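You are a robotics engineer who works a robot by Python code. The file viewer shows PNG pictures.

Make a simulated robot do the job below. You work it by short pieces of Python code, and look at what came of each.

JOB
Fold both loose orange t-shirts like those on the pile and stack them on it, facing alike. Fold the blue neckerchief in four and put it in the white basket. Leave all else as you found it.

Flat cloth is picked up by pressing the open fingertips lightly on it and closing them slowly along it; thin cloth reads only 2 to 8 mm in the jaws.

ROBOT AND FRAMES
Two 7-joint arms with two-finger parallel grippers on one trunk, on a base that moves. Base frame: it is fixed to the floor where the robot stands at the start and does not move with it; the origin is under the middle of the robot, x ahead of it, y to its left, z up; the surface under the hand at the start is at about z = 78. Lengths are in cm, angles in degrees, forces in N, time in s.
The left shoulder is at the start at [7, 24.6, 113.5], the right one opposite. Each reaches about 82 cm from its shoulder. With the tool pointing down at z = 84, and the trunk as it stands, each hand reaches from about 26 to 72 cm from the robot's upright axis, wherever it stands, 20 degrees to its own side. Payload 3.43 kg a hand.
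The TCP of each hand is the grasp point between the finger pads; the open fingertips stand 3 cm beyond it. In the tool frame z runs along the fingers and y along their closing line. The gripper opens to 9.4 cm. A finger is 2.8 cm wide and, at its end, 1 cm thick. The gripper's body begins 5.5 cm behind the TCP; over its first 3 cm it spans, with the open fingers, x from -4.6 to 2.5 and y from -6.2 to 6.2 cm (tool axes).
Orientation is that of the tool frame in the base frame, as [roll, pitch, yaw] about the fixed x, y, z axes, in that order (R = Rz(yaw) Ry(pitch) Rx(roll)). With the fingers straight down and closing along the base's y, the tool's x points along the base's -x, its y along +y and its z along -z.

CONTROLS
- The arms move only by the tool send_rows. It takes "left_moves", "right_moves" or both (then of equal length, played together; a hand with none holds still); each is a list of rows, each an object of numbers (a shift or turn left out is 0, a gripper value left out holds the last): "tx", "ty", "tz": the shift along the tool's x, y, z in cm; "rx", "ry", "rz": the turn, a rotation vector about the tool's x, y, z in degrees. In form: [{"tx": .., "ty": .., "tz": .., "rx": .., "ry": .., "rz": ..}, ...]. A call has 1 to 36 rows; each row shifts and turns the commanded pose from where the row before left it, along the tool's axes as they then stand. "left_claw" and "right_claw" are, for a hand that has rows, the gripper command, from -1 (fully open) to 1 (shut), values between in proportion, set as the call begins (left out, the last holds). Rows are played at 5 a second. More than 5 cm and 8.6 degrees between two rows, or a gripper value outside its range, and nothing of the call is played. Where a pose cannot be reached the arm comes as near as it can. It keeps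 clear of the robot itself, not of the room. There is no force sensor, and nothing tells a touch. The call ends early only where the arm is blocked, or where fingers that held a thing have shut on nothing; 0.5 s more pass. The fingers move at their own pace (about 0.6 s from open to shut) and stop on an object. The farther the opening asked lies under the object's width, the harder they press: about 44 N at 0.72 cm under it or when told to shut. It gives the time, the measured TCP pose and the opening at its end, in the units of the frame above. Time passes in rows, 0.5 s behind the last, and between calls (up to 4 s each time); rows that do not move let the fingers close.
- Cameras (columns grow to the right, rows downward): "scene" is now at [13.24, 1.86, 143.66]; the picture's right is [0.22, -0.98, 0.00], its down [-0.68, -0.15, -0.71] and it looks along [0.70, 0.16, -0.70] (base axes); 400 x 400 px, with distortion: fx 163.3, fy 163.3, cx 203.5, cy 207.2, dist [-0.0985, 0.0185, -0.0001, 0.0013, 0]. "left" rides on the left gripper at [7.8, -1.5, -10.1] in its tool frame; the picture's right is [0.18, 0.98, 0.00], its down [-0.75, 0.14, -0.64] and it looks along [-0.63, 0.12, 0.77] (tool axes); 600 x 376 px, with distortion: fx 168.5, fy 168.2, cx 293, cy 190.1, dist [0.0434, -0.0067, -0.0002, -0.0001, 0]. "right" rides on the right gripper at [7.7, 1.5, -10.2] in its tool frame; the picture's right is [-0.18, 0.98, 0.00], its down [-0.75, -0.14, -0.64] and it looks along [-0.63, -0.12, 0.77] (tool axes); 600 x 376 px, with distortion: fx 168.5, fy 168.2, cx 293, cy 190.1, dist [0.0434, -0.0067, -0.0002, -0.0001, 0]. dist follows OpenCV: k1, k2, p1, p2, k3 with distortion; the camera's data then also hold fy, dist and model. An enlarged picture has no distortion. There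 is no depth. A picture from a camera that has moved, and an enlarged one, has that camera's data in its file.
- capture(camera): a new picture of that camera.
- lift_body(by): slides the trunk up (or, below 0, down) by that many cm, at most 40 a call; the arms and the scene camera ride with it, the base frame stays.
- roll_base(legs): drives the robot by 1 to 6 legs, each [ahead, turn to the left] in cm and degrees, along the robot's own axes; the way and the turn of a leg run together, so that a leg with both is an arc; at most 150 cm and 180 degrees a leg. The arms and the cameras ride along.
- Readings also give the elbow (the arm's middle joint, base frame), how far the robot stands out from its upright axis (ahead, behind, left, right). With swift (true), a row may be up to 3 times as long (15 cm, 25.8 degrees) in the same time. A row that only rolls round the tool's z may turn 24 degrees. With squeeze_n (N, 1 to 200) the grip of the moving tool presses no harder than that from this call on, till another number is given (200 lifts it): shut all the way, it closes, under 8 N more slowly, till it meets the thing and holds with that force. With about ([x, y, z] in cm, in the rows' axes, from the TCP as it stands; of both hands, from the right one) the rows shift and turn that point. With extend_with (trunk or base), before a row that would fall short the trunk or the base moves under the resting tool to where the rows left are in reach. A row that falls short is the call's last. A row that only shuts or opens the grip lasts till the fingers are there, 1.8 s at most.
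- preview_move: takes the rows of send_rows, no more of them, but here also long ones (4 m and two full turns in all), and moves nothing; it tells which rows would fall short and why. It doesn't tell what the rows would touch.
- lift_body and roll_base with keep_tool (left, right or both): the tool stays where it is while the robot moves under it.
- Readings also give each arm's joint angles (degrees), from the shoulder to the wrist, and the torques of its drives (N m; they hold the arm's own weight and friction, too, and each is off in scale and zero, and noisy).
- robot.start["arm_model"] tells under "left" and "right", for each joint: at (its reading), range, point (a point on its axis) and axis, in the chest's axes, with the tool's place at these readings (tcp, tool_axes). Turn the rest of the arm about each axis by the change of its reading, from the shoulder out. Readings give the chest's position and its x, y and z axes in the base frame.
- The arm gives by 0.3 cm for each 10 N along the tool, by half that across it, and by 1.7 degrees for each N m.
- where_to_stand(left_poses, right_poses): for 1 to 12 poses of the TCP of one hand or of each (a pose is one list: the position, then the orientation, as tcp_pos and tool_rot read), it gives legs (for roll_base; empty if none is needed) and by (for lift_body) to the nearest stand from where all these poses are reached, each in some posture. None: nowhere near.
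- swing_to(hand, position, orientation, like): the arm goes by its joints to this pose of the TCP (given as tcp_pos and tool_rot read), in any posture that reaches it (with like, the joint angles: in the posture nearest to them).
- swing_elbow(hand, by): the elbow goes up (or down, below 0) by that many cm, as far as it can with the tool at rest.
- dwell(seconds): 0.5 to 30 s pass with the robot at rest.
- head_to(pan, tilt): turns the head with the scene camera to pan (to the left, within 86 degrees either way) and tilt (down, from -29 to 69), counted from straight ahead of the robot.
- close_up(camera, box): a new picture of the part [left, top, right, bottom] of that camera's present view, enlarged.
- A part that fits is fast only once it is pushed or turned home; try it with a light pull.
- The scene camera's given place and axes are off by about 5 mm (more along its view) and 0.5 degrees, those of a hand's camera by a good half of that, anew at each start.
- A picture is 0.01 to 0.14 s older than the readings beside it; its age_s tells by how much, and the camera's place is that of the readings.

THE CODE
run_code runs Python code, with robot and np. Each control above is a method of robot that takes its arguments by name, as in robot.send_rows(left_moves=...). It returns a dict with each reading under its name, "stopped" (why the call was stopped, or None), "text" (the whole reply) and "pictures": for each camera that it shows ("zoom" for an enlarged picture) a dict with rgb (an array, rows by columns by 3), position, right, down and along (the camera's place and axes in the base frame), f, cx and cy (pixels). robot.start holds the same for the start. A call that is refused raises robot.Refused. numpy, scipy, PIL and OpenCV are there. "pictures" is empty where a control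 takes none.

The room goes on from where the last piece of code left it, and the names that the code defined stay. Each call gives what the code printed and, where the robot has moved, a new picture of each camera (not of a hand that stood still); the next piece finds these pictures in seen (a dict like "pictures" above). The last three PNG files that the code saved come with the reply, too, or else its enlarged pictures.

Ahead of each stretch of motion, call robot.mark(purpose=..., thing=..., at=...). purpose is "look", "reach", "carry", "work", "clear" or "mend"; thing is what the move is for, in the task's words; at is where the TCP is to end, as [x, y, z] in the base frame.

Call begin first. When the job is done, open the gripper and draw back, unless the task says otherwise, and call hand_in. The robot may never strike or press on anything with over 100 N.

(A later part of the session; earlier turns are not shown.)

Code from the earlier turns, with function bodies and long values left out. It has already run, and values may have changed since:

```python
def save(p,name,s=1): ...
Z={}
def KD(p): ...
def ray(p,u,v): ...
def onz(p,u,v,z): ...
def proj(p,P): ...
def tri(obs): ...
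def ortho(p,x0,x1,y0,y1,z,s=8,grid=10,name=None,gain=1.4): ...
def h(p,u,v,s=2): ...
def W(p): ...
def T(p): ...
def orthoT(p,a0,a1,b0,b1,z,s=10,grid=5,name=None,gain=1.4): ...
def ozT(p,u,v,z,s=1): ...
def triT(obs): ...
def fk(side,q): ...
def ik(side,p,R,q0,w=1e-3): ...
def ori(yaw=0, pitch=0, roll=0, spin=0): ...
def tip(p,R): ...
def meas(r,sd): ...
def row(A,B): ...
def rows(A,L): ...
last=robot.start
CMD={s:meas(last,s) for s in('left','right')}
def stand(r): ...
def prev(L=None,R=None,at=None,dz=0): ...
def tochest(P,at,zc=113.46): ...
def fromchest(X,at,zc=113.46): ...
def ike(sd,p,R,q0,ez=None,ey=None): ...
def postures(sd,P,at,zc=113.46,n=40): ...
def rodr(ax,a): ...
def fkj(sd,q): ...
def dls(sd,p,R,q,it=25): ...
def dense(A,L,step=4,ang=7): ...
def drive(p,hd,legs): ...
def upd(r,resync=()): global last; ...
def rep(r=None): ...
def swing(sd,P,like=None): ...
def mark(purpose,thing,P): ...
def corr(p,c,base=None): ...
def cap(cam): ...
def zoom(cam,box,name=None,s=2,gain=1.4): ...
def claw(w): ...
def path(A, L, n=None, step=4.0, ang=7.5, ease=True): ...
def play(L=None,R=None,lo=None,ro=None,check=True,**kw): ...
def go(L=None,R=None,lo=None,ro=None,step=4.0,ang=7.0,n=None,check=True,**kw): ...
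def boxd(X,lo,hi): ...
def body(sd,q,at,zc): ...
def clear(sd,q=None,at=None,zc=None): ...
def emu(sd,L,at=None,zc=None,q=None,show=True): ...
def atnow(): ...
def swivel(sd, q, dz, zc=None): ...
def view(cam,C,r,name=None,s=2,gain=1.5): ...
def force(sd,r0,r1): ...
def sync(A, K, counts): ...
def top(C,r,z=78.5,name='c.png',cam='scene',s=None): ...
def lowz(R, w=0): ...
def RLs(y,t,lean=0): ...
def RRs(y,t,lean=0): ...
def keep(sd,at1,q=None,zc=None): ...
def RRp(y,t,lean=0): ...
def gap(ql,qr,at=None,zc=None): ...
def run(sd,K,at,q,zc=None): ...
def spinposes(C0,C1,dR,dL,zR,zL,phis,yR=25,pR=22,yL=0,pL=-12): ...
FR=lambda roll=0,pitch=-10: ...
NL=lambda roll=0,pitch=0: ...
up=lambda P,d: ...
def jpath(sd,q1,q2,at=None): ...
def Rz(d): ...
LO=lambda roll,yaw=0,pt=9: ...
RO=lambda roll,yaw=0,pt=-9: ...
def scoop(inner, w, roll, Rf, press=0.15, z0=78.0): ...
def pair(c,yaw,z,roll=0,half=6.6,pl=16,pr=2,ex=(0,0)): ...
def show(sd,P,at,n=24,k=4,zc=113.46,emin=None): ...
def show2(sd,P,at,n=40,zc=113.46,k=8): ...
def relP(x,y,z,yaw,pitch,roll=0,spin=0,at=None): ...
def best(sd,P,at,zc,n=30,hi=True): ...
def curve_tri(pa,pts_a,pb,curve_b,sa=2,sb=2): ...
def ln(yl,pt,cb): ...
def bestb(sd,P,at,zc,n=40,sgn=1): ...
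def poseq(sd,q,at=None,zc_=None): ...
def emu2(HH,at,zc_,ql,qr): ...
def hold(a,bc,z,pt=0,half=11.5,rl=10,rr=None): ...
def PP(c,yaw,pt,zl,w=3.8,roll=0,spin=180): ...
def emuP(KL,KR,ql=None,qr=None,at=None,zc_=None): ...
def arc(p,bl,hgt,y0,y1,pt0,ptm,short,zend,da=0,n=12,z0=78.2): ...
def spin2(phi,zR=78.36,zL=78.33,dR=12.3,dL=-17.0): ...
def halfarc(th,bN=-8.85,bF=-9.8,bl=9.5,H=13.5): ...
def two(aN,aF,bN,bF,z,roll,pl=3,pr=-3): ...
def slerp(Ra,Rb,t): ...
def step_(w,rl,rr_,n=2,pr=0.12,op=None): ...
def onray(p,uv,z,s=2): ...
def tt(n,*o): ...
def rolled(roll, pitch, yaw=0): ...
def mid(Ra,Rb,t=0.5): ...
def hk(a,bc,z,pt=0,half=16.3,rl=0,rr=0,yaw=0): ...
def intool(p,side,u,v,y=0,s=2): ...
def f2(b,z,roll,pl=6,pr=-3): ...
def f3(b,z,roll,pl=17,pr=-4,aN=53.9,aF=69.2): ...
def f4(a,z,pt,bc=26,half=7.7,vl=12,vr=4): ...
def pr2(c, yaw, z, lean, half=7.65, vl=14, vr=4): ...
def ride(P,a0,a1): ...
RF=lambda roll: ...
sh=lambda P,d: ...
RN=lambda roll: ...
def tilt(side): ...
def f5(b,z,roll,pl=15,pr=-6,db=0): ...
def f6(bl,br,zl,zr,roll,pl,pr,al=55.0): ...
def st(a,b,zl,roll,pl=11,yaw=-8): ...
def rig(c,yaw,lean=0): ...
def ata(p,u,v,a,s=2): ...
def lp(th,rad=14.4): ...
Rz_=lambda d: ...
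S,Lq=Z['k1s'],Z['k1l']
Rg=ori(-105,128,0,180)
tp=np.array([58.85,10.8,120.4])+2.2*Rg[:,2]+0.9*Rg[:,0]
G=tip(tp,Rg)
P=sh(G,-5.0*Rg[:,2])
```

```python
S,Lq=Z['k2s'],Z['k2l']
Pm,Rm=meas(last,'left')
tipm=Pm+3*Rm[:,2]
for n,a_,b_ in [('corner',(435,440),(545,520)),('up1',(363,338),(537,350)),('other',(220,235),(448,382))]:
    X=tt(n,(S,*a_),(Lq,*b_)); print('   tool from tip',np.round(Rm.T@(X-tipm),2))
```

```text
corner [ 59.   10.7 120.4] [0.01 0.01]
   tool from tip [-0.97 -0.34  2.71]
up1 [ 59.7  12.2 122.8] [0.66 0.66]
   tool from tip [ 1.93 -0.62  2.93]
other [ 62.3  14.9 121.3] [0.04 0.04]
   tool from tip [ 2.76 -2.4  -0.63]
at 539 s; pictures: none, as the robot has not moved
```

```python
Pc,Rc=CMD['left']
G=(Pc+Rc@np.array([0.0,-0.2,4.9]),Rc)
mark('mend','blue neckerchief',G)
go(L=G,n=3,lo=2.0)
Z['k3l']=zoom('left',[240,80,360,200],'k3l.png',2,1.8)
Z['k3s']=view('scene',(59,11,122),6,'k3s.png',2,1.5)
```

```text
Traceback (most recent call last):
  File "code282", line 4, in <module>
    go(L=G,n=3,lo=2.0)
    ~~^^^^^^^^^^^^^^^^
  File "code18", line 37, in go
    D={s:path(CMD[s],P,n,step,ang) for s,P in D.items()}
         ~~~~^^^^^^^^^^^^^^^^^^^^^
  File "code18", line 12, in path
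    for a,b in zip(K,K[1:]): d.append(d[-1]+max(np.linalg.norm(b[0]-a[0])/step,np.degrees(Rot.from_matrix(a[1].T@b[1]).magnitude())/ang,1e-3))
                                                                                                          ~~~~~~^~~~~
ValueError: matmul: Input operand 1 does not have enough dimensions (has 0, gufunc core with signature (n?,k),(k,m?)->(n?,m?) requires 1)
at 539 s; pictures: none, as the robot has not moved
```

```python
go(L=[G],n=3,lo=2.0)
Z['k3l']=zoom('left',[240,80,360,200],'k3l.png',2,1.8)
Z['k3s']=view('scene',(59,11,122),6,'k3s.png',2,1.5)
```

```text
at 540 s; pictures: scene, left, k3l.png, k3s.png
```

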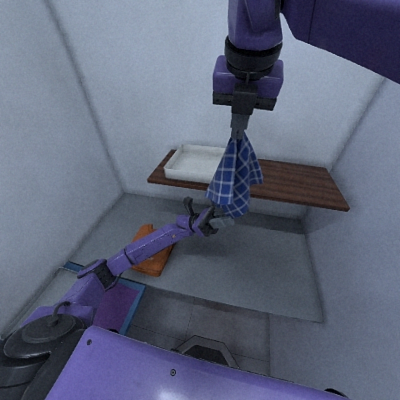

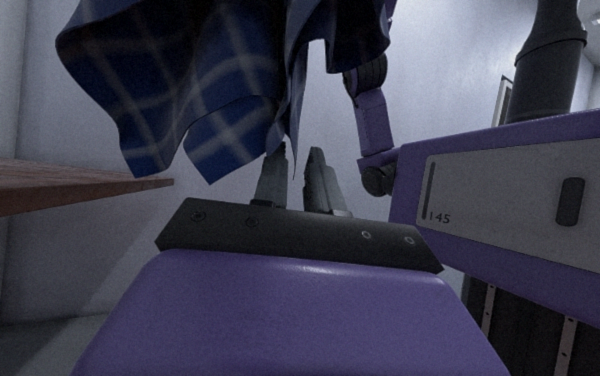

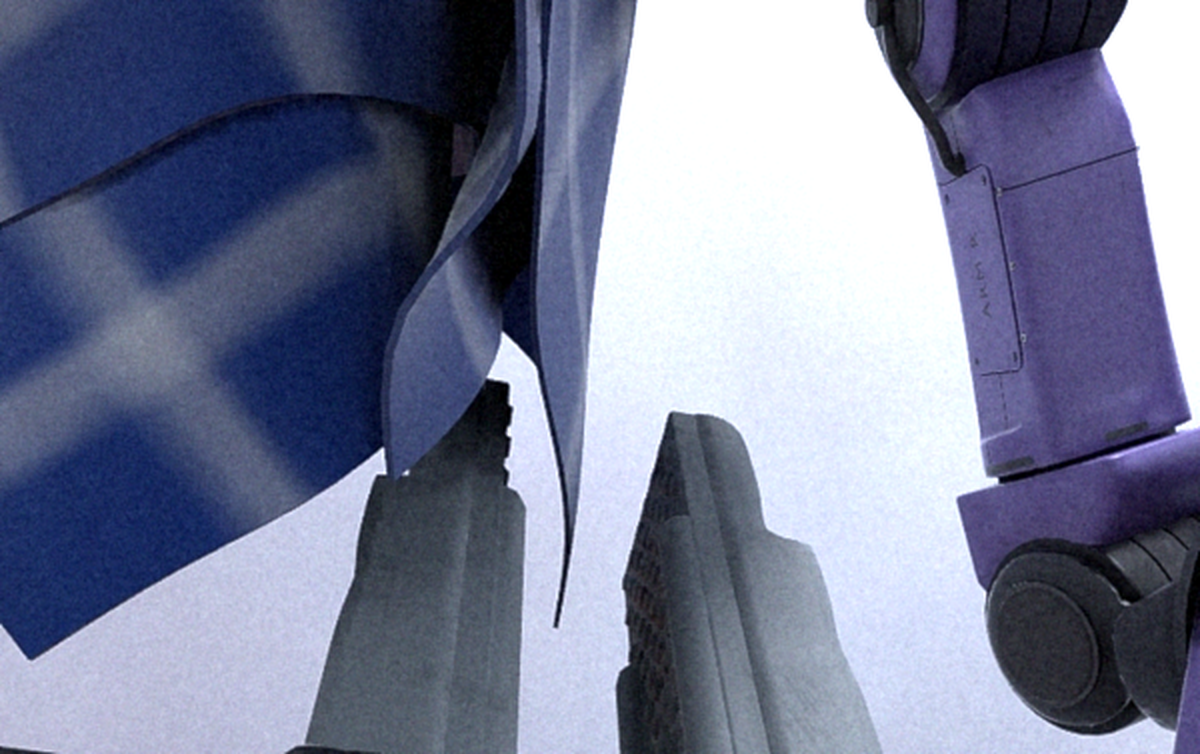

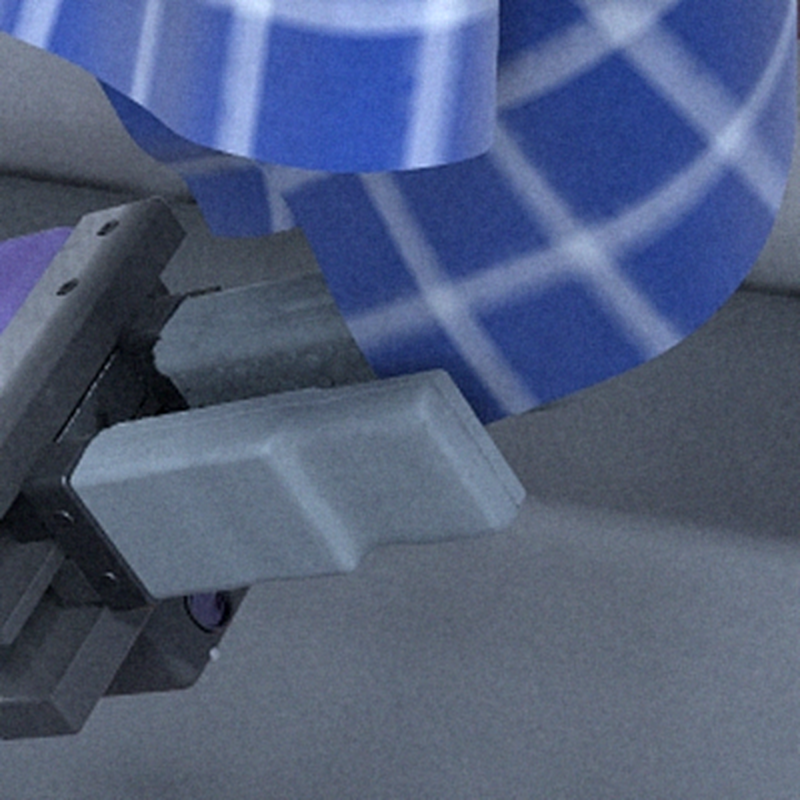

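```python
play([CMD['left']],lo=0,squeeze_n=30)
rep()
LF=tip([65,31,148.3],ln(-30,35,-100))
L1=tip([60,20,133],mid(CMD['left'][1],LF[1],0.45))
L2=tip([62,27,144],mid(CMD['left'][1],LF[1],0.8))
R2=tip([60,8,140],CMD['right'][1])
RP=tip([60,20,126],ori(62,77,0,180))
KL=sync(CMD['left'],[L1,L2],[8,6]); KR=sync(CMD['right'],[tip([60.5,10,143],CMD['right'][1]),R2],[8,6])
ql,qr=emuP(KL,KR)
print(max(np.linalg.norm(a[0]+3*a[1][:,2]-b[0]-3*b[1][:,2]) for a,b in zip(KL,KR)))
KL2=sync(L2,[LF],[12]); KR2=sync(R2,[tip([58,9,133],mid(R2[1],RP[1],0.5)),RP],[6,6])
ql,qr=emuP(KL2,KR2,ql,qr)
```

```text
l tip [ 58.6    9.65 122.49] d [-0.16 -0.03  0.08] ang 0.1 op 0.17 q [  40.   33.  128.   94.  159.   74. -126.] elb [ 38.  48. 107.] tq [16.81, 1.09, 6.06, 7.19]
r tip [ 61.33  11.94 144.79] d [-0.24 -0.09  0.1 ] ang 0.1 op 0.19 q [155.   6.  69.  66.  97. 109.  20.] elb [ 33. -15. 152.] tq [11.08, 5.23, 2.68, -7.22]
t 540.8 stand (array([13.  , 10.56]), np.float64(0.20000000000000018)) zc 125.96 out [56.0, 27.0, 46.0, 32.0] stopped None
[ 59.  11. 123.] [  43.   38.  127.   97.  158.   70. -121.] | [ 61.  12. 145.] [155.   7.  68.  68.  96. 108.  20.] gap 27.4 shelf 9.3 39.7 wall 15.2 [0.0, 0.0]
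[ 59.  12. 125.] [  46.   43.  128.  101.  157.   66. -116.] | [ 61.  12. 144.] [155.   8.  68.  69.  96. 108.  21.] gap 25.2 shelf 9.4 39.7 wall 14.8 [0.0, 0.0]
[ 59.  14. 126.] [  50.   48.  127.  104.  155.   64. -111.] | [ 61.  11. 144.] [155.   8.  68.  70.  96. 108.  21.] gap 23.0 shelf 9.9 39.6 wall 14.4 [0.0, 0.0]
[ 59.  15. 127.] [  55.   53.  127.  106.  152.   62. -106.] | [ 61.  11. 144.] [155.   9.  69.  71.  96. 107.  22.] gap 21.0 shelf 11.2 39.5 wall 14.0 [0.0, 0.0]
[ 59.  16. 129.] [  60.   57.  126.  107.  148.   62. -100.] | [ 61.  11. 144.] [156.  10.  69.  73.  96. 107.  22.] gap 19.1 shelf 12.7 39.4 wall 13.6 [0.0, 0.0]
[ 60.  18. 130.] [ 66.  60. 125. 108. 144.  62. -94.] | [ 61.  11. 144.] [156.  11.  69.  74.  96. 106.  23.] gap 17.3 shelf 14.6 39.2 wall 13.2 [0.0, 0.0]
[ 60.  19. 131.] [ 72.  62. 124. 108. 138.  64. -89.] | [ 61.  10. 143.] [156.  12.  69.  75.  96. 106.  23.] gap 15.8 shelf 16.8 39.0 wall 12.8 [0.0, 0.0]
[ 60.  20. 133.] [ 79.  63. 122. 107. 131.  68. -84.] | [ 60.  10. 143.] [156.  13.  69.  77.  96. 105.  24.] gap 14.5 shelf 19.2 38.8 wall 12.4 [0.0, 0.0]
[ 60.  21. 135.] [ 85.  64. 121. 106. 124.  73. -80.] | [ 60.  10. 143.] [156.  14.  69.  78.  96. 105.  25.] gap 13.5 shelf 21.8 38.6 wall 11.9 [0.0, 0.0]
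[ 61.  22. 136.] [ 92.  63. 120. 103. 117.  79. -78.] | [ 60.   9. 142.] [156.  15.  69.  80.  96. 104.  26.] gap 12.7 shelf 24.5 38.3 wall 11.4 [0.0, 0.0]
[ 61.  24. 138.] [ 99.  61. 118. 101. 110.  85. -77.] | [ 60.   9. 142.] [156.  16.  69.  82.  96. 103.  26.] gap 12.4 shelf 27.3 37.9 wall 10.9 [0.0, 0.0]
[ 61.  25. 140.] [105.  59. 116.  97. 102.  92. -77.] | [ 60.   9. 141.] [156.  17.  69.  83.  96. 103.  27.] gap 12.4 shelf 30.1 37.5 wall 10.4 [0.0, 0.0]
[ 62.  26. 142.] [112.  56. 114.  93.  95. 100. -80.] | [ 60.   8. 141.] [156.  18.  69.  85.  96. 102.  28.] gap 12.7 shelf 33.0 37.1 wall 9.8 [0.0, 0.0]
[ 62.  27. 144.] [119.  53. 110.  89.  89. 107. -83.] | [ 60.   8. 140.] [155.  19.  69.  87.  96. 101.  29.] gap 13.4 shelf 35.8 36.6 wall 9.3 [0.0, 0.0]
21.307922488806554
[ 62.  27. 144.] [120.  52. 109.  88.  87. 109. -84.] | [ 59.   8. 139.] [155.  24.  71.  96.  95.  94.  33.] gap 15.0 shelf 36.3 35.8 wall 6.5 [0.0, 0.0]
[ 62.  28. 145.] [122.  51. 108.  87.  85. 110. -86.] | [ 59.   8. 138.] [154.  30.  72. 103.  93.  86.  37.] gap 16.7 shelf 36.8 34.8 wall 4.1 [0.0, 0.0]
[ 63.  28. 145.] [123.  51. 107.  85.  83. 112. -87.] | [ 58.   8. 136.] [153.  35.  73. 110.  91.  80.  39.] gap 18.2 shelf 37.3 33.7 wall 1.9 [0.0, 0.0]
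[ 63.  28. 145.] [125.  50. 106.  84.  81. 113. -88.] | [ 58.   8. 135.] [151.  39.  74. 116.  89.  73.  42.] gap 19.1 shelf 37.6 32.5 wall -0.0 [0.0, 0.0]
[ 63.  29. 146.] [126.  49. 105.  83.  80. 114. -90.] | [ 58.   9. 134.] [149.  43.  74. 122.  85.  66.  43.] gap 20.2 shelf 38.0 31.2 wall -1.8 [0.0, 0.0]
[ 64.  29. 146.] [128.  48. 104.  82.  78. 116. -91.] | [ 58.   9. 133.] [147.  47.  73. 126.  82.  59.  45.] gap 21.4 shelf 38.4 29.8 wall -3.3 [0.0, 0.0]
[ 64.  29. 147.] [129.  47. 102.  81.  76. 117. -92.] | [ 58.  10. 132.] [144.  50.  73. 130.  77.  51.  46.] gap 22.3 shelf 38.7 28.2 wall -4.3 [0.0, 0.0]
[ 64.  30. 147.] [131.  46. 101.  80.  75. 118. -94.] | [ 58.  11. 131.] [141.  51.  72. 132.  71.  44.  49.] gap 22.9 shelf 39.0 26.6 wall -4.7 [0.0, 0.0]
[ 64.  30. 147.] [132.  46. 100.  79.  73. 119. -95.] | [ 58.  13. 130.] [136.  50.  71. 133.  63.  37.  54.] gap 23.2 shelf 39.4 24.8 wall -4.5 [0.0, 0.0]
[ 64.  30. 148.] [133.  45.  99.  78.  72. 120. -97.] | [ 59.  15. 128.] [130.  48.  71. 132.  52.  31.  61.] gap 23.4 shelf 39.7 22.9 wall -3.7 [0.0, 0.0]
[ 65.  31. 148.] [135.  44.  97.  77.  70. 121. -98.] | [ 59.  17. 127.] [122.  46.  74. 130.  39.  27.  66.] gap 23.6 shelf 40.0 20.9 wall -2.7 [0.0, 0.0]
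[ 65.  31. 148.] [136.  43.  96.  76.  69. 121. -99.] | [ 60.  20. 126.] [113.  42.  78. 126.  28.  23.  69.] gap 24.0 shelf 40.3 18.7 wall -1.4 [0.0, 0.0]
at 541 s; pictures: scene, left
```

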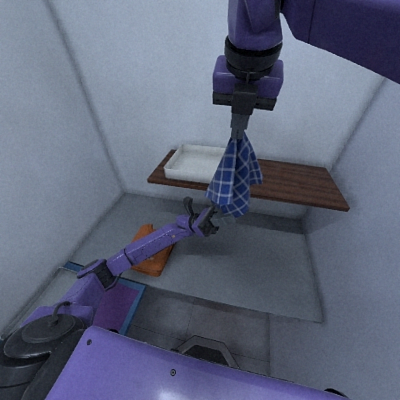

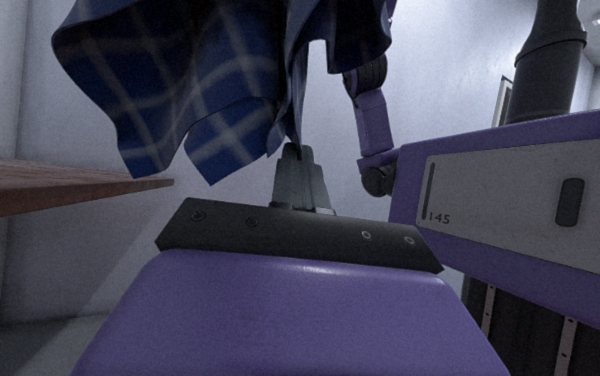

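```python
KL=sync(CMD['left'],[L1,L2,LF],[7,5,3])
Rr=CMD['right'][1]
KR=sync(CMD['right'],[tip([61.3,12,144.5],Rr),tip([61.3,13,143.5],Rr),tip([61.3,14,142.5],Rr)],[7,5,3])
ql,qr=emuP(KL[4:],KR[4:])
print(max(np.linalg.norm(a[0]+3*a[1][:,2]-b[0]-3*b[1][:,2]) for a,b in zip(KL,KR)))
print(robot.preview_move(left_moves=rows(CMD['left'],KL))['text'])
```

```text
[ 60.  17. 130.] [ 64.  59. 125. 108. 145.  62. -96.] | [ 61.  12. 145.] [155.   7.  68.  68.  96. 108.  20.] gap 17.4 shelf 14.0 39.7 wall 15.3 [0.0, 0.0]
[ 60.  19. 131.] [ 71.  62. 124. 108. 139.  64. -90.] | [ 61.  12. 145.] [155.   7.  68.  68.  96. 108.  20.] gap 15.3 shelf 16.5 39.7 wall 15.3 [0.0, 0.0]
[ 60.  20. 133.] [ 79.  63. 122. 107. 131.  68. -84.] | [ 61.  12. 144.] [155.   7.  68.  68.  96. 108.  21.] gap 13.5 shelf 19.2 39.7 wall 15.2 [0.0, 0.0]
[ 60.  21. 135.] [ 87.  64. 121. 105. 123.  74. -80.] | [ 61.  12. 144.] [155.   7.  69.  68.  96. 108.  21.] gap 11.5 shelf 22.4 39.6 wall 15.2 [0.0, 0.0]
[ 61.  23. 137.] [ 95.  62. 119. 102. 114.  81. -77.] | [ 61.  12. 144.] [155.   7.  69.  68.  96. 108.  21.] gap 9.8 shelf 25.9 39.4 wall 15.3 [0.0, 0.0]
[ 61.  24. 140.] [103.  59. 117.  98. 105.  90. -77.] | [ 61.  12. 144.] [155.   7.  69.  69.  97. 107.  22.] gap 8.5 shelf 29.5 39.3 wall 15.4 [0.0, 0.0]
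[ 61.  26. 142.] [111.  56. 114.  93.  97.  99. -79.] | [ 61.  13. 144.] [154.   6.  69.  69.  97. 107.  22.] gap 7.8 shelf 32.9 39.0 wall 15.5 [0.0, 0.0]
[ 62.  27. 144.] [119.  53. 110.  89.  89. 107. -83.] | [ 61.  13. 144.] [154.   6.  69.  69.  97. 107.  23.] gap 7.4 shelf 35.8 38.8 wall 15.6 [0.0, 0.0]
[ 63.  28. 146.] [125.  50. 106.  84.  81. 113. -88.] | [ 61.  13. 143.] [154.   6.  69.  69.  97. 106.  23.] gap 7.2 shelf 37.9 38.6 wall 15.8 [0.0, 0.0]
[ 64.  30. 147.] [131.  46. 101.  80.  75. 118. -94.] | [ 61.  14. 143.] [154.   6.  69.  69.  97. 106.  24.] gap 7.0 shelf 39.3 38.3 wall 15.9 [0.0, 0.0]
[ 65.  31. 148.] [136.  43.  96.  76.  69. 121. -99.] | [ 61.  14. 143.] [153.   5.  69.  70.  97. 105.  25.] gap 6.8 shelf 40.3 38.0 wall 16.0 [0.0, 0.0]
21.28677843753526
every row is in reach
at 541 s; pictures: scene
```

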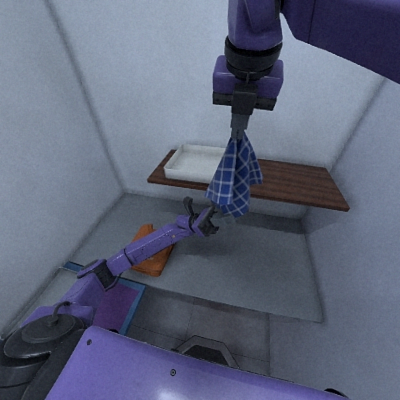

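```python
LF=tip([65,31,153],ln(-30,35,-100))
L2=tip([62.5,27.5,146],mid(CMD['left'][1],LF[1],0.8))
KL=sync(CMD['left'],[L1,L2,LF],[7,5,4])
ql,qr=emuP(KL[-6:],[CMD['right']]*6,ql=emu('left',KL[:-6],show=False))
mark('mend','blue neckerchief',LF)
play(KL)
rep()
play(None,[CMD['right']]*2,ro=3.0)
r=robot.dwell(seconds=1.5); upd(r)
rep()
Z['k4s']=view('scene',(64,31,128),22,'k4s.png',3,1.5)
```

```text
[ 62.  26. 144.] [113.  54. 114.  89.  96. 102. -81.] | [ 62.  12. 145.] [155.   6.  68.  67.  96. 108.  20.] gap 9.2 shelf 34.1 39.7 wall 15.5 [0.0, 0.0]
[ 62.  28. 146.] [121.  50. 109.  83.  88. 110. -86.] | [ 62.  12. 145.] [155.   6.  68.  67.  96. 108.  20.] gap 9.0 shelf 37.4 39.7 wall 15.5 [0.0, 0.0]
[ 63.  29. 148.] [127.  47. 105.  78.  82. 116. -91.] | [ 62.  12. 145.] [155.   6.  68.  67.  96. 108.  20.] gap 9.4 shelf 39.6 39.7 wall 15.5 [0.0, 0.0]
[ 64.  29. 150.] [133.  43. 101.  72.  77. 121. -97.] | [ 62.  12. 145.] [155.   6.  68.  67.  96. 108.  20.] gap 9.7 shelf 41.5 39.7 wall 15.5 [0.0, 0.0]
[ 64.  30. 152.] [ 138.   39.   97.   67.   72.  124. -103.] | [ 62.  12. 145.] [155.   6.  68.  67.  96. 108.  20.] gap 9.8 shelf 43.1 39.7 wall 15.5 [0.0, 0.0]
[ 65.  31. 153.] [ 141.   35.   92.   62.   68.  127. -108.] | [ 62.  12. 145.] [155.   6.  68.  67.  96. 108.  20.] gap 9.2 shelf 44.5 39.7 wall 15.5 [0.0, 0.0]
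l tip [ 64.77  30.93 153.1 ] d [-0.24 -0.07  0.09] ang 0.2 op 0.17 q [ 142.   36.   93.   63.   68.  128. -108.] elb [ 35.  49. 146.] tq [14.56, -1.77, 3.21, -1.29]
r tip [ 61.32  11.93 144.8 ] d [-0.25 -0.1   0.11] ang 0.1 op 0.19 q [155.   6.  69.  66.  97. 109.  20.] elb [ 33. -15. 152.] tq [10.93, 5.36, 2.53, -7.24]
t 544.6 stand (array([13.  , 10.56]), np.float64(0.20000000000000018)) zc 125.96 out [53.0, 27.0, 46.0, 32.0] stopped None
l tip [ 64.75  30.96 153.07] d [-0.26 -0.05  0.06] ang 0.2 op 0.17 q [ 142.   36.   93.   63.   68.  128. -108.] elb [ 35.  50. 146.] tq [14.25, -1.84, 4.0, -1.5]
r tip [ 61.34  11.94 144.79] d [-0.23 -0.1   0.1 ] ang 0.1 op 2.98 q [155.   6.  69.  66.  97. 109.  20.] elb [ 33. -15. 152.] tq [11.04, 5.23, 2.69, -7.05]
t 547.4 stand (array([13.  , 10.56]), np.float64(0.20000000000000018)) zc 125.96 out [53.0, 27.0, 46.0, 32.0] stopped None
at 548 s; pictures: scene, right, left, k4s.png
```

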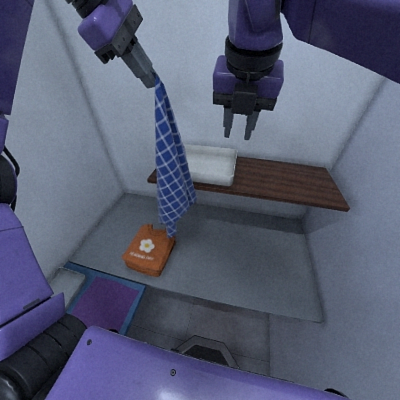

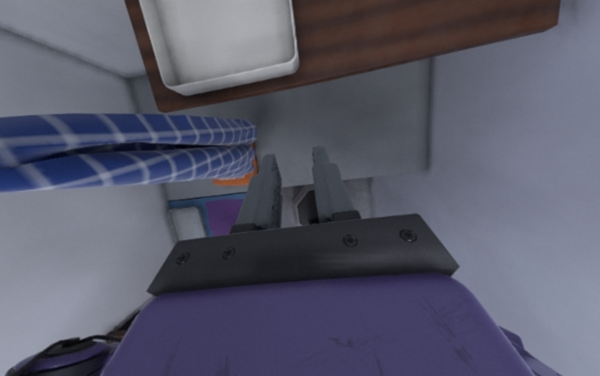

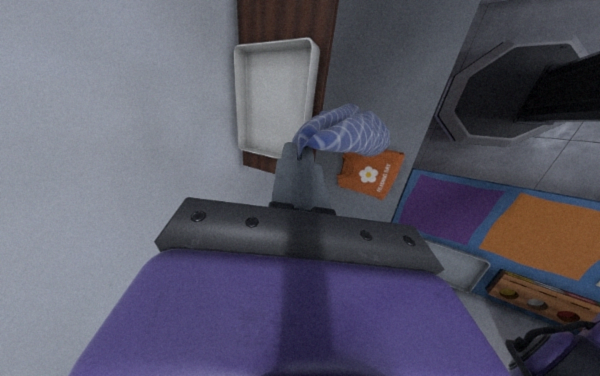

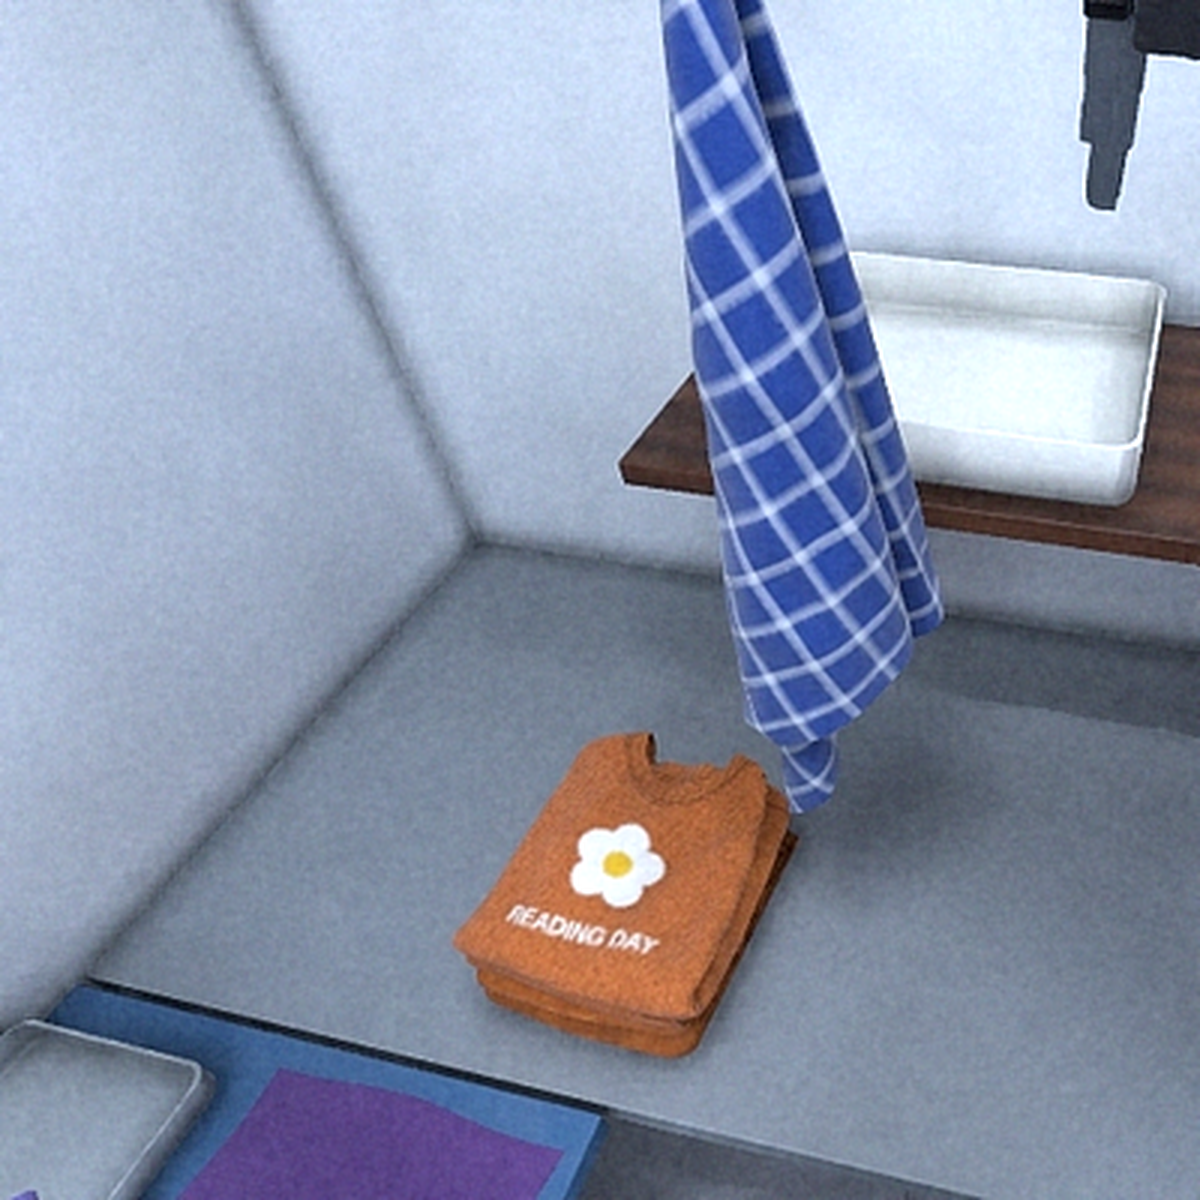

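```python
Z['k5s']=zoom('scene',[145,170,215,240],'k5s.png',3,1.5)
Z['k5r']=zoom('right',[90,90,280,210],'k5r.png',2,1.7)
Z['k5l']=zoom('left',[280,85,410,175],'k5l.png',2,1.7)
```

```text
at 553 s; pictures: k5s.png, k5r.png, k5l.png
```

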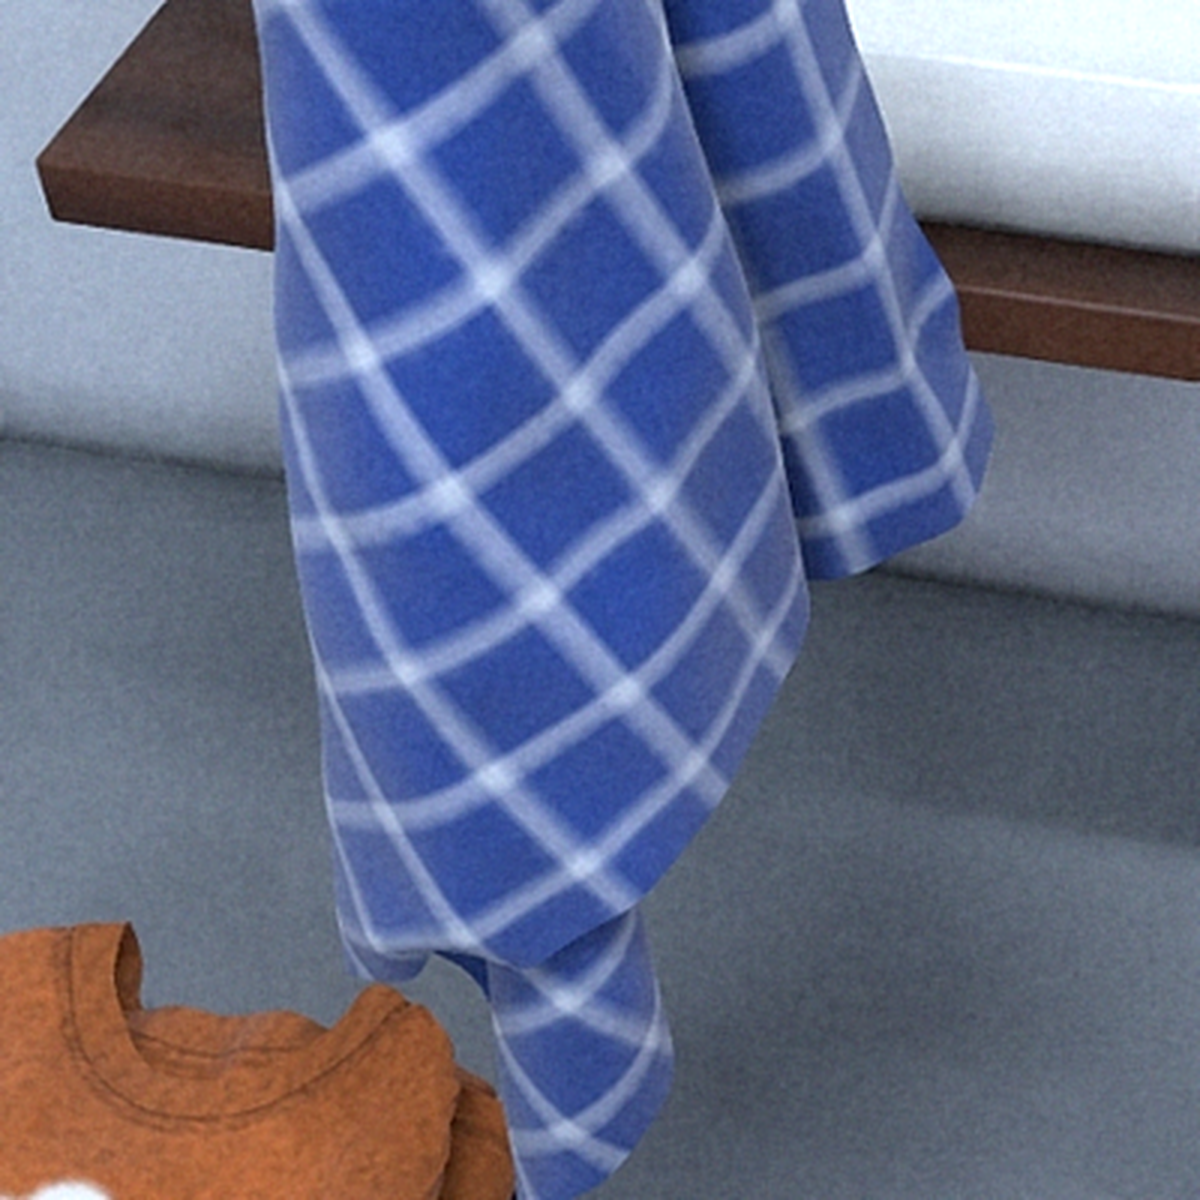

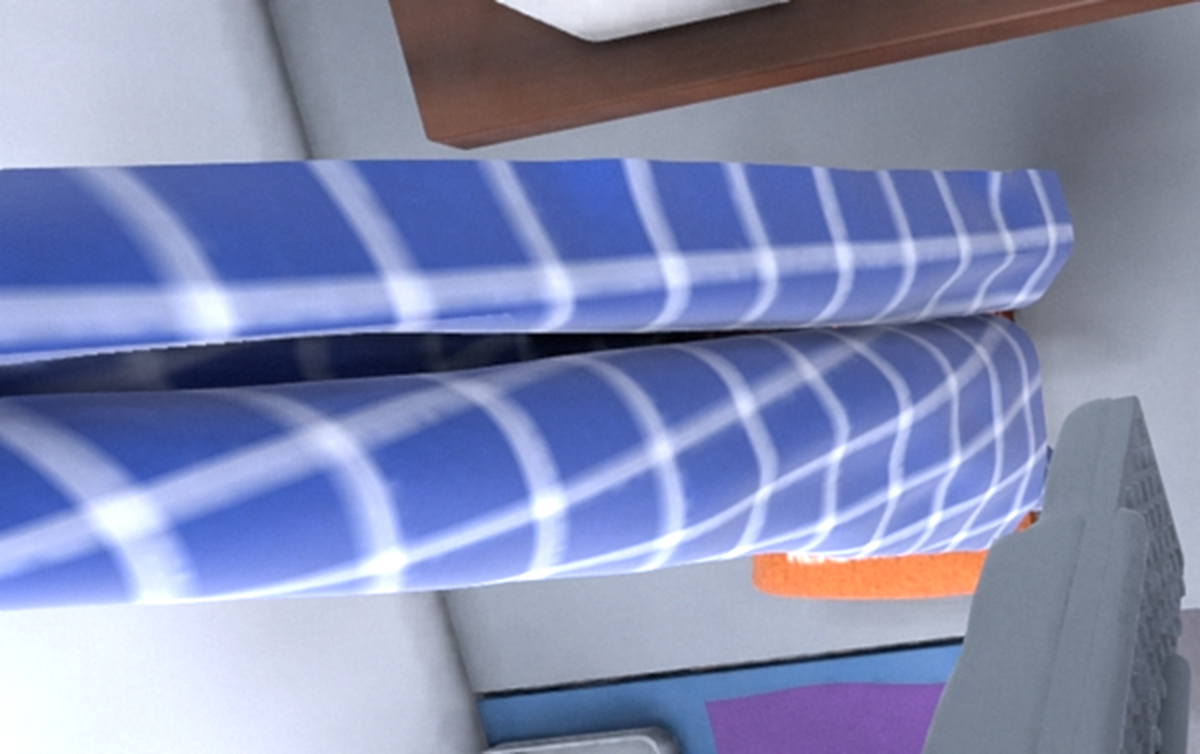

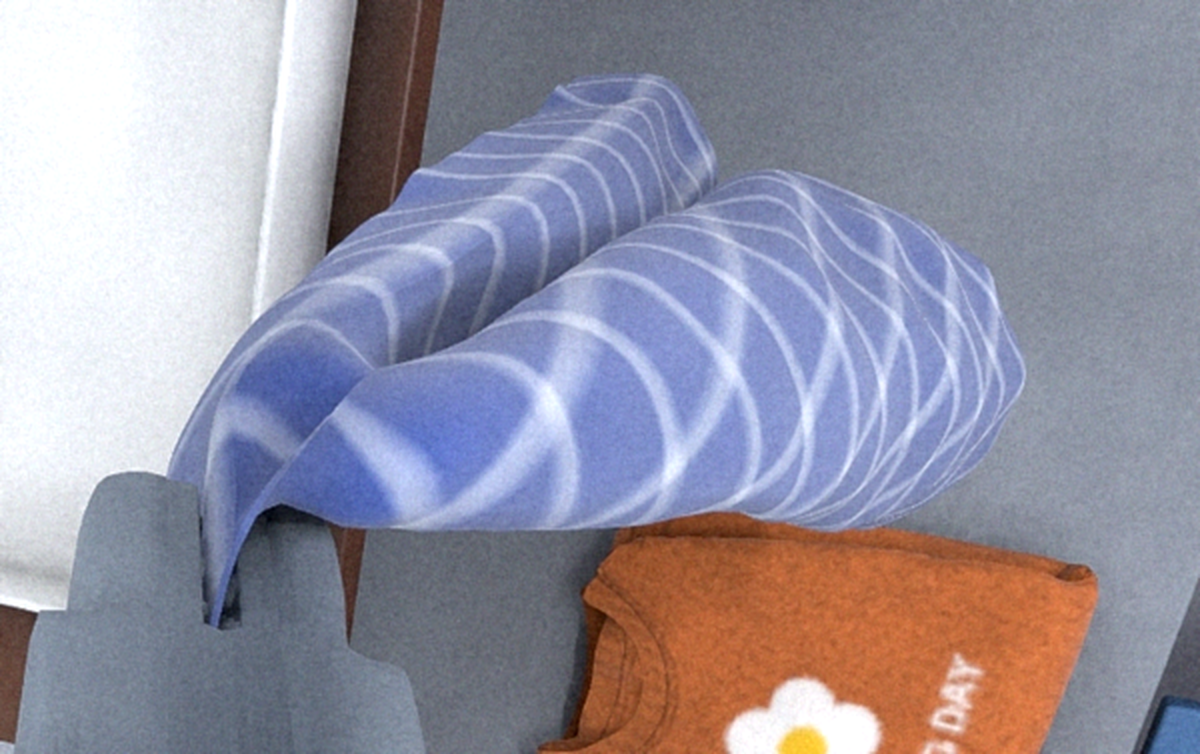

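```python
Z['k6s']=zoom('scene',[130,65,200,135],'k6s.png',3,1.5)
pr=cap('right'); print(proj(pr,[W([65,31,153]),W([65,29,148]),W([65,29,143]),W([65,29,138])]))
Z['k6r']=zoom('right',[0,90,150,210],'k6r.png',2,2.2)
S,Rq,Lq=Z['k5s'],Z['k5r'],Z['k5l']
print(triT([h(S,995,430,3),h(Rq,1057,172,2),h(Lq,556,88,2)]))
print(triT([h(S,965,510,3),h(Rq,1073,235,2),h(Lq,650,75,2)]))
```

```text
[[-98.21 158.82]
 [ 64.21 152.03]
 [133.43 152.27]
 [172.68 152.4 ]]
(array([ 72.38,  21.87, 116.98]), [0.08, 0.17, 0.17])
(array([ 69.77,  21.69, 116.92]), [0.21, 0.08, 0.2])
at 553 s; pictures: k6s.png, k6r.png
```

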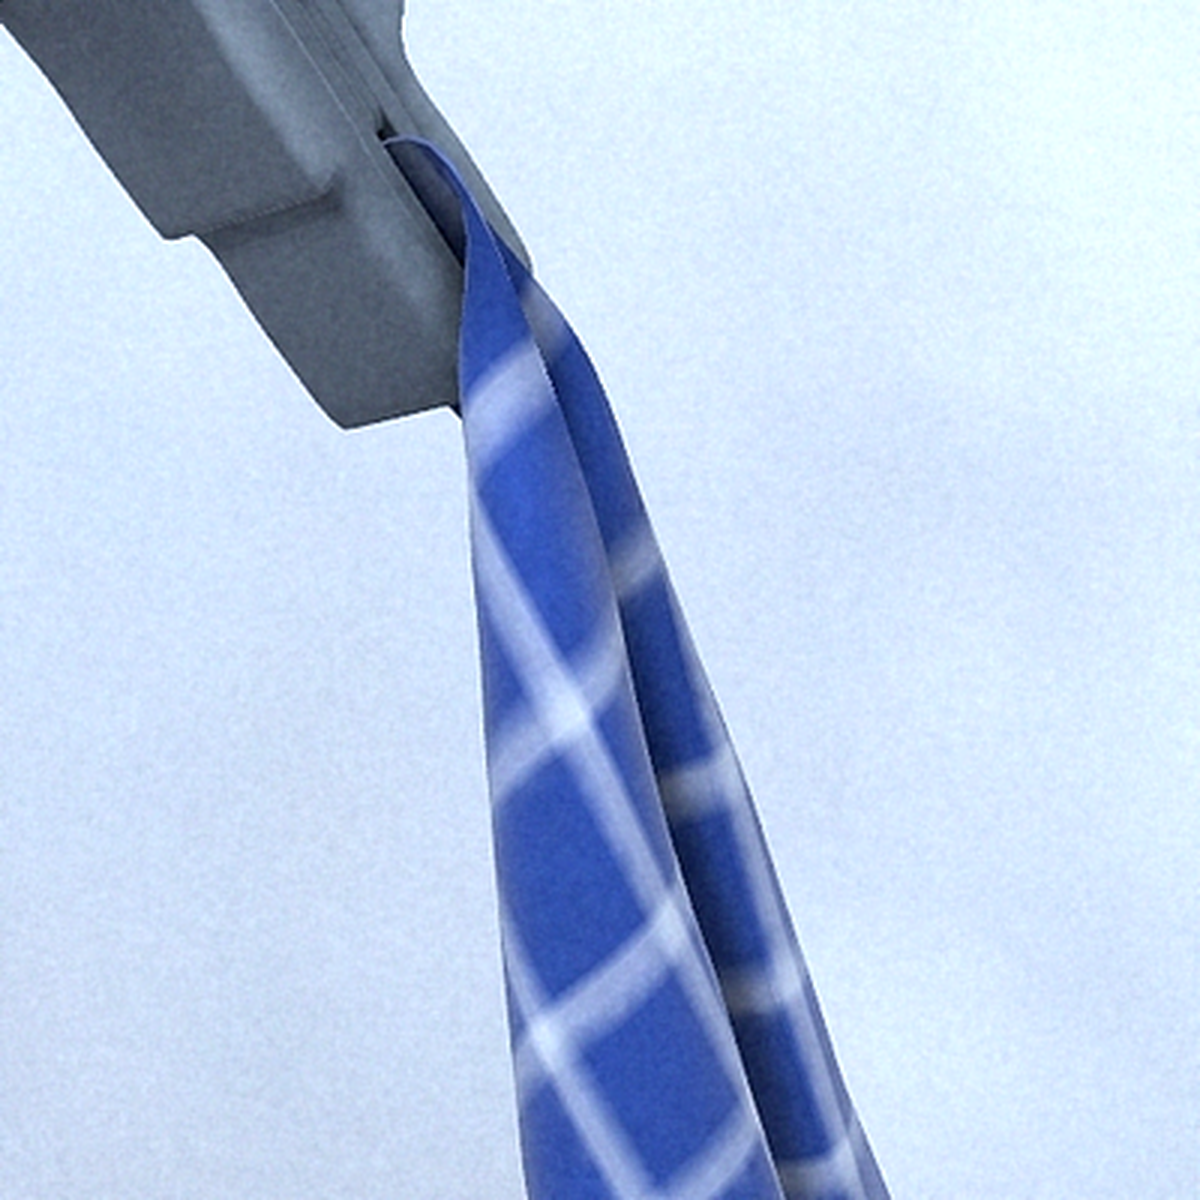

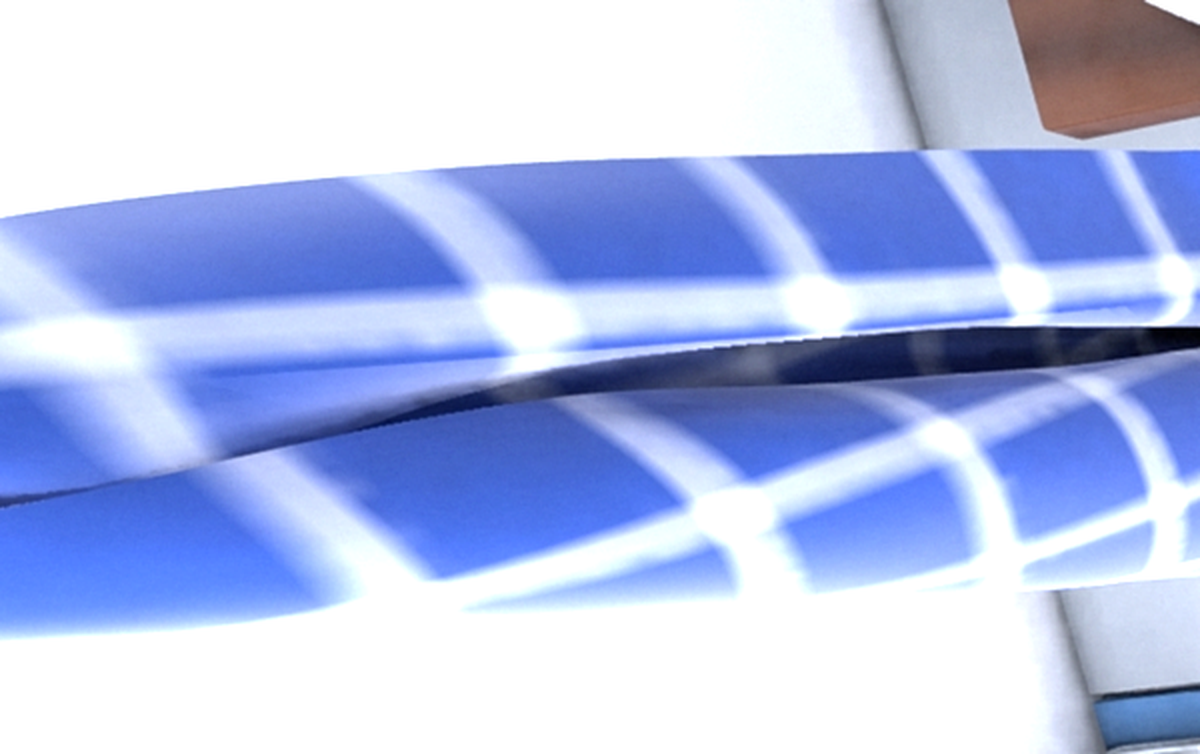

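```python
print(np.round(CMD['left'][1],2))
for yw,pt,sp,p in [(0,80,0,(66,31,152)),(15,80,0,(66,31,152)),(0,90,0,(66,31,152)),(20,90,0,(66,32,152)),(-10,85,0,(65,31,153)),(10,70,0,(65,31,153))]:
    G=tip(p,ori(yw,pt,0,sp))
    n=max(1,path(CMD['left'],[G],None,4,8))
    K=sync(CMD['left'],[G],[n])
    q=emu('left',K,show=False)
    t=robot.preview_move(left_moves=rows(CMD['left'],K))['text']
    print(yw,pt,n,np.round(q),'every row is in reach' in t, gap(q,np.array(last['right_joint angles']),atnow(),last['chest position'][2]), round(np.linalg.norm(poseq('left',q,atnow(),last['chest position'][2])[0]-G[0]),1))
```

```text
[[-0.23 -0.84  0.5 ]
 [-0.95  0.09 -0.29]
 [ 0.2  -0.54 -0.82]]
0 80 15 [ 145.   57.   86.  115.   41.   87. -143.] True 4.2 0.0
15 80 15 [ 154.   45.   75.  111.   33.  101. -136.] True 1.5 0.0
0 90 16 [ 144.   60.   83.  122.   29.   81. -133.] True 4.3 0.0
20 90 15 [ 157.   45.   67.  117.   21.  102. -128.] True 1.7 0.0
-10 85 16 [ 139.   64.   93.  118.   46.   74. -146.] True 6.3 0.0
10 70 14 [ 152.   46.   81.  104.   45.  103. -148.] True 2.9 0.0
at 553 s; pictures: scene
```

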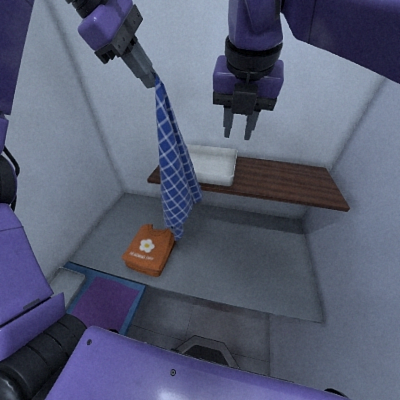

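```python
GL=tip((65.5,32,153),ori(0,85,0,0))
for p,yw,pt in [((58,20,124),35,65),((58,22,124),45,70),((60,20,124),30,55),((58,24,124),50,72),((60,18,126),25,50)]:
    GR=tip(p,ori(yw,pt,0,180))
    KR=sync(CMD['right'],[tip((p[0],p[1]-4,135),mid(CMD['right'][1],GR[1],0.4)),GR],[7,9]); KL=sync(CMD['left'],[GL],[16])
    ql=np.array(last['left_joint angles']);qr=np.array(last['right_joint angles']);w=[];g=[]
    for a_,b_ in zip(KL,KR):
        ql=emu('left',[a_],q=ql,show=False);qr=emu('right',[b_],q=qr,show=False)
        w.append(clear('right',qr)['wall']);g.append(gap(ql,qr,atnow(),last['chest position'][2]))
    t=robot.preview_move(left_moves=rows(CMD['left'],KL),right_moves=rows(CMD['right'],KR))['text']
    print(p,yw,pt,np.round(qr),'wall',min(w),w[-1],'gap',min(g),'every row is in reach' in t)
```

```text
(58, 20, 124) 35 65 [144.  20.  64. 130.  35.  53.  93.] wall 8.0 8.6 gap 7.8 True
(58, 22, 124) 45 70 [135.  24.  65. 130.  21.  47.  94.] wall 6.6 6.6 gap 6.8 True
(60, 20, 124) 30 55 [144.  17.  66. 120.  58.  54.  76.] wall 9.7 10.1 gap 6.9 True
(58, 24, 124) 50 72 [130.  24.  67. 127.  16.  44.  94.] wall 6.8 6.8 gap 5.6 True
(60, 18, 126) 25 50 [146.  19.  69. 117.  70.  60.  66.] wall 8.8 9.3 gap 7.7 True
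at 553 s; pictures: scene
```

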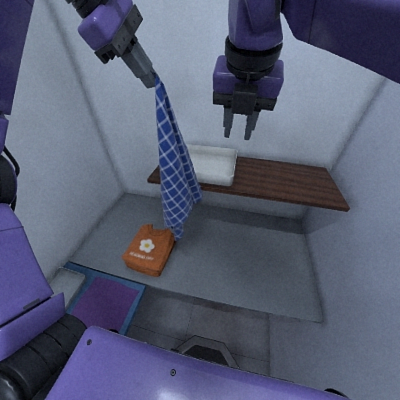

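```python
p=(57,18,123); GR=tip(p,ori(35,62,0,180))
KR=sync(CMD['right'],[tip((58,14,135),mid(CMD['right'][1],GR[1],0.4)),GR],[7,9]); KL=sync(CMD['left'],[GL],[16])
ql=np.array(last['left_joint angles']);qr=np.array(last['right_joint angles']);w=[];g=[]
for a_,b_ in zip(KL,KR):
    ql=emu('left',[a_],q=ql,show=False);qr=emu('right',[b_],q=qr,show=False)
    w.append(clear('right',qr)['wall']);g.append(gap(ql,qr,atnow(),last['chest position'][2]))
print(min(w),min(g))
assert min(w)>4 and min(g)>5
mark('mend','blue neckerchief',GR)
play(KL,KR)
r=robot.dwell(seconds=1.5); upd(r)
rep(); print(clear('right'))
Z['k7s']=view('scene',(64,31,128),20,'k7s.png',3,1.5)
```

```text
5.7 9.0
l tip [ 65.23  32.   153.17] d [-0.27  0.01  0.16] ang 0.4 op 0.17 q [ 146.   61.   85.  118.   38.   84. -141.] elb [ 30.  59. 140.] tq [10.83, -2.74, 5.16, -5.02]
r tip [ 56.84  17.96 123.12] d [-0.16 -0.02  0.13] ang 0.4 op 2.98 q [144.  22.  65. 132.  40.  53.  90.] elb [ 37. -23. 148.] tq [9.88, 2.39, 4.61, -6.05]
t 559.6 stand (array([13.  , 10.56]), np.float64(0.20000000000000018)) zc 125.98 out [52.0, 27.0, 55.0, 40.0] stopped None
{'shelf': 25.7, 'wall': 7.4, 'table': 42.0}
at 560 s; pictures: scene, right, left, k7s.png
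```

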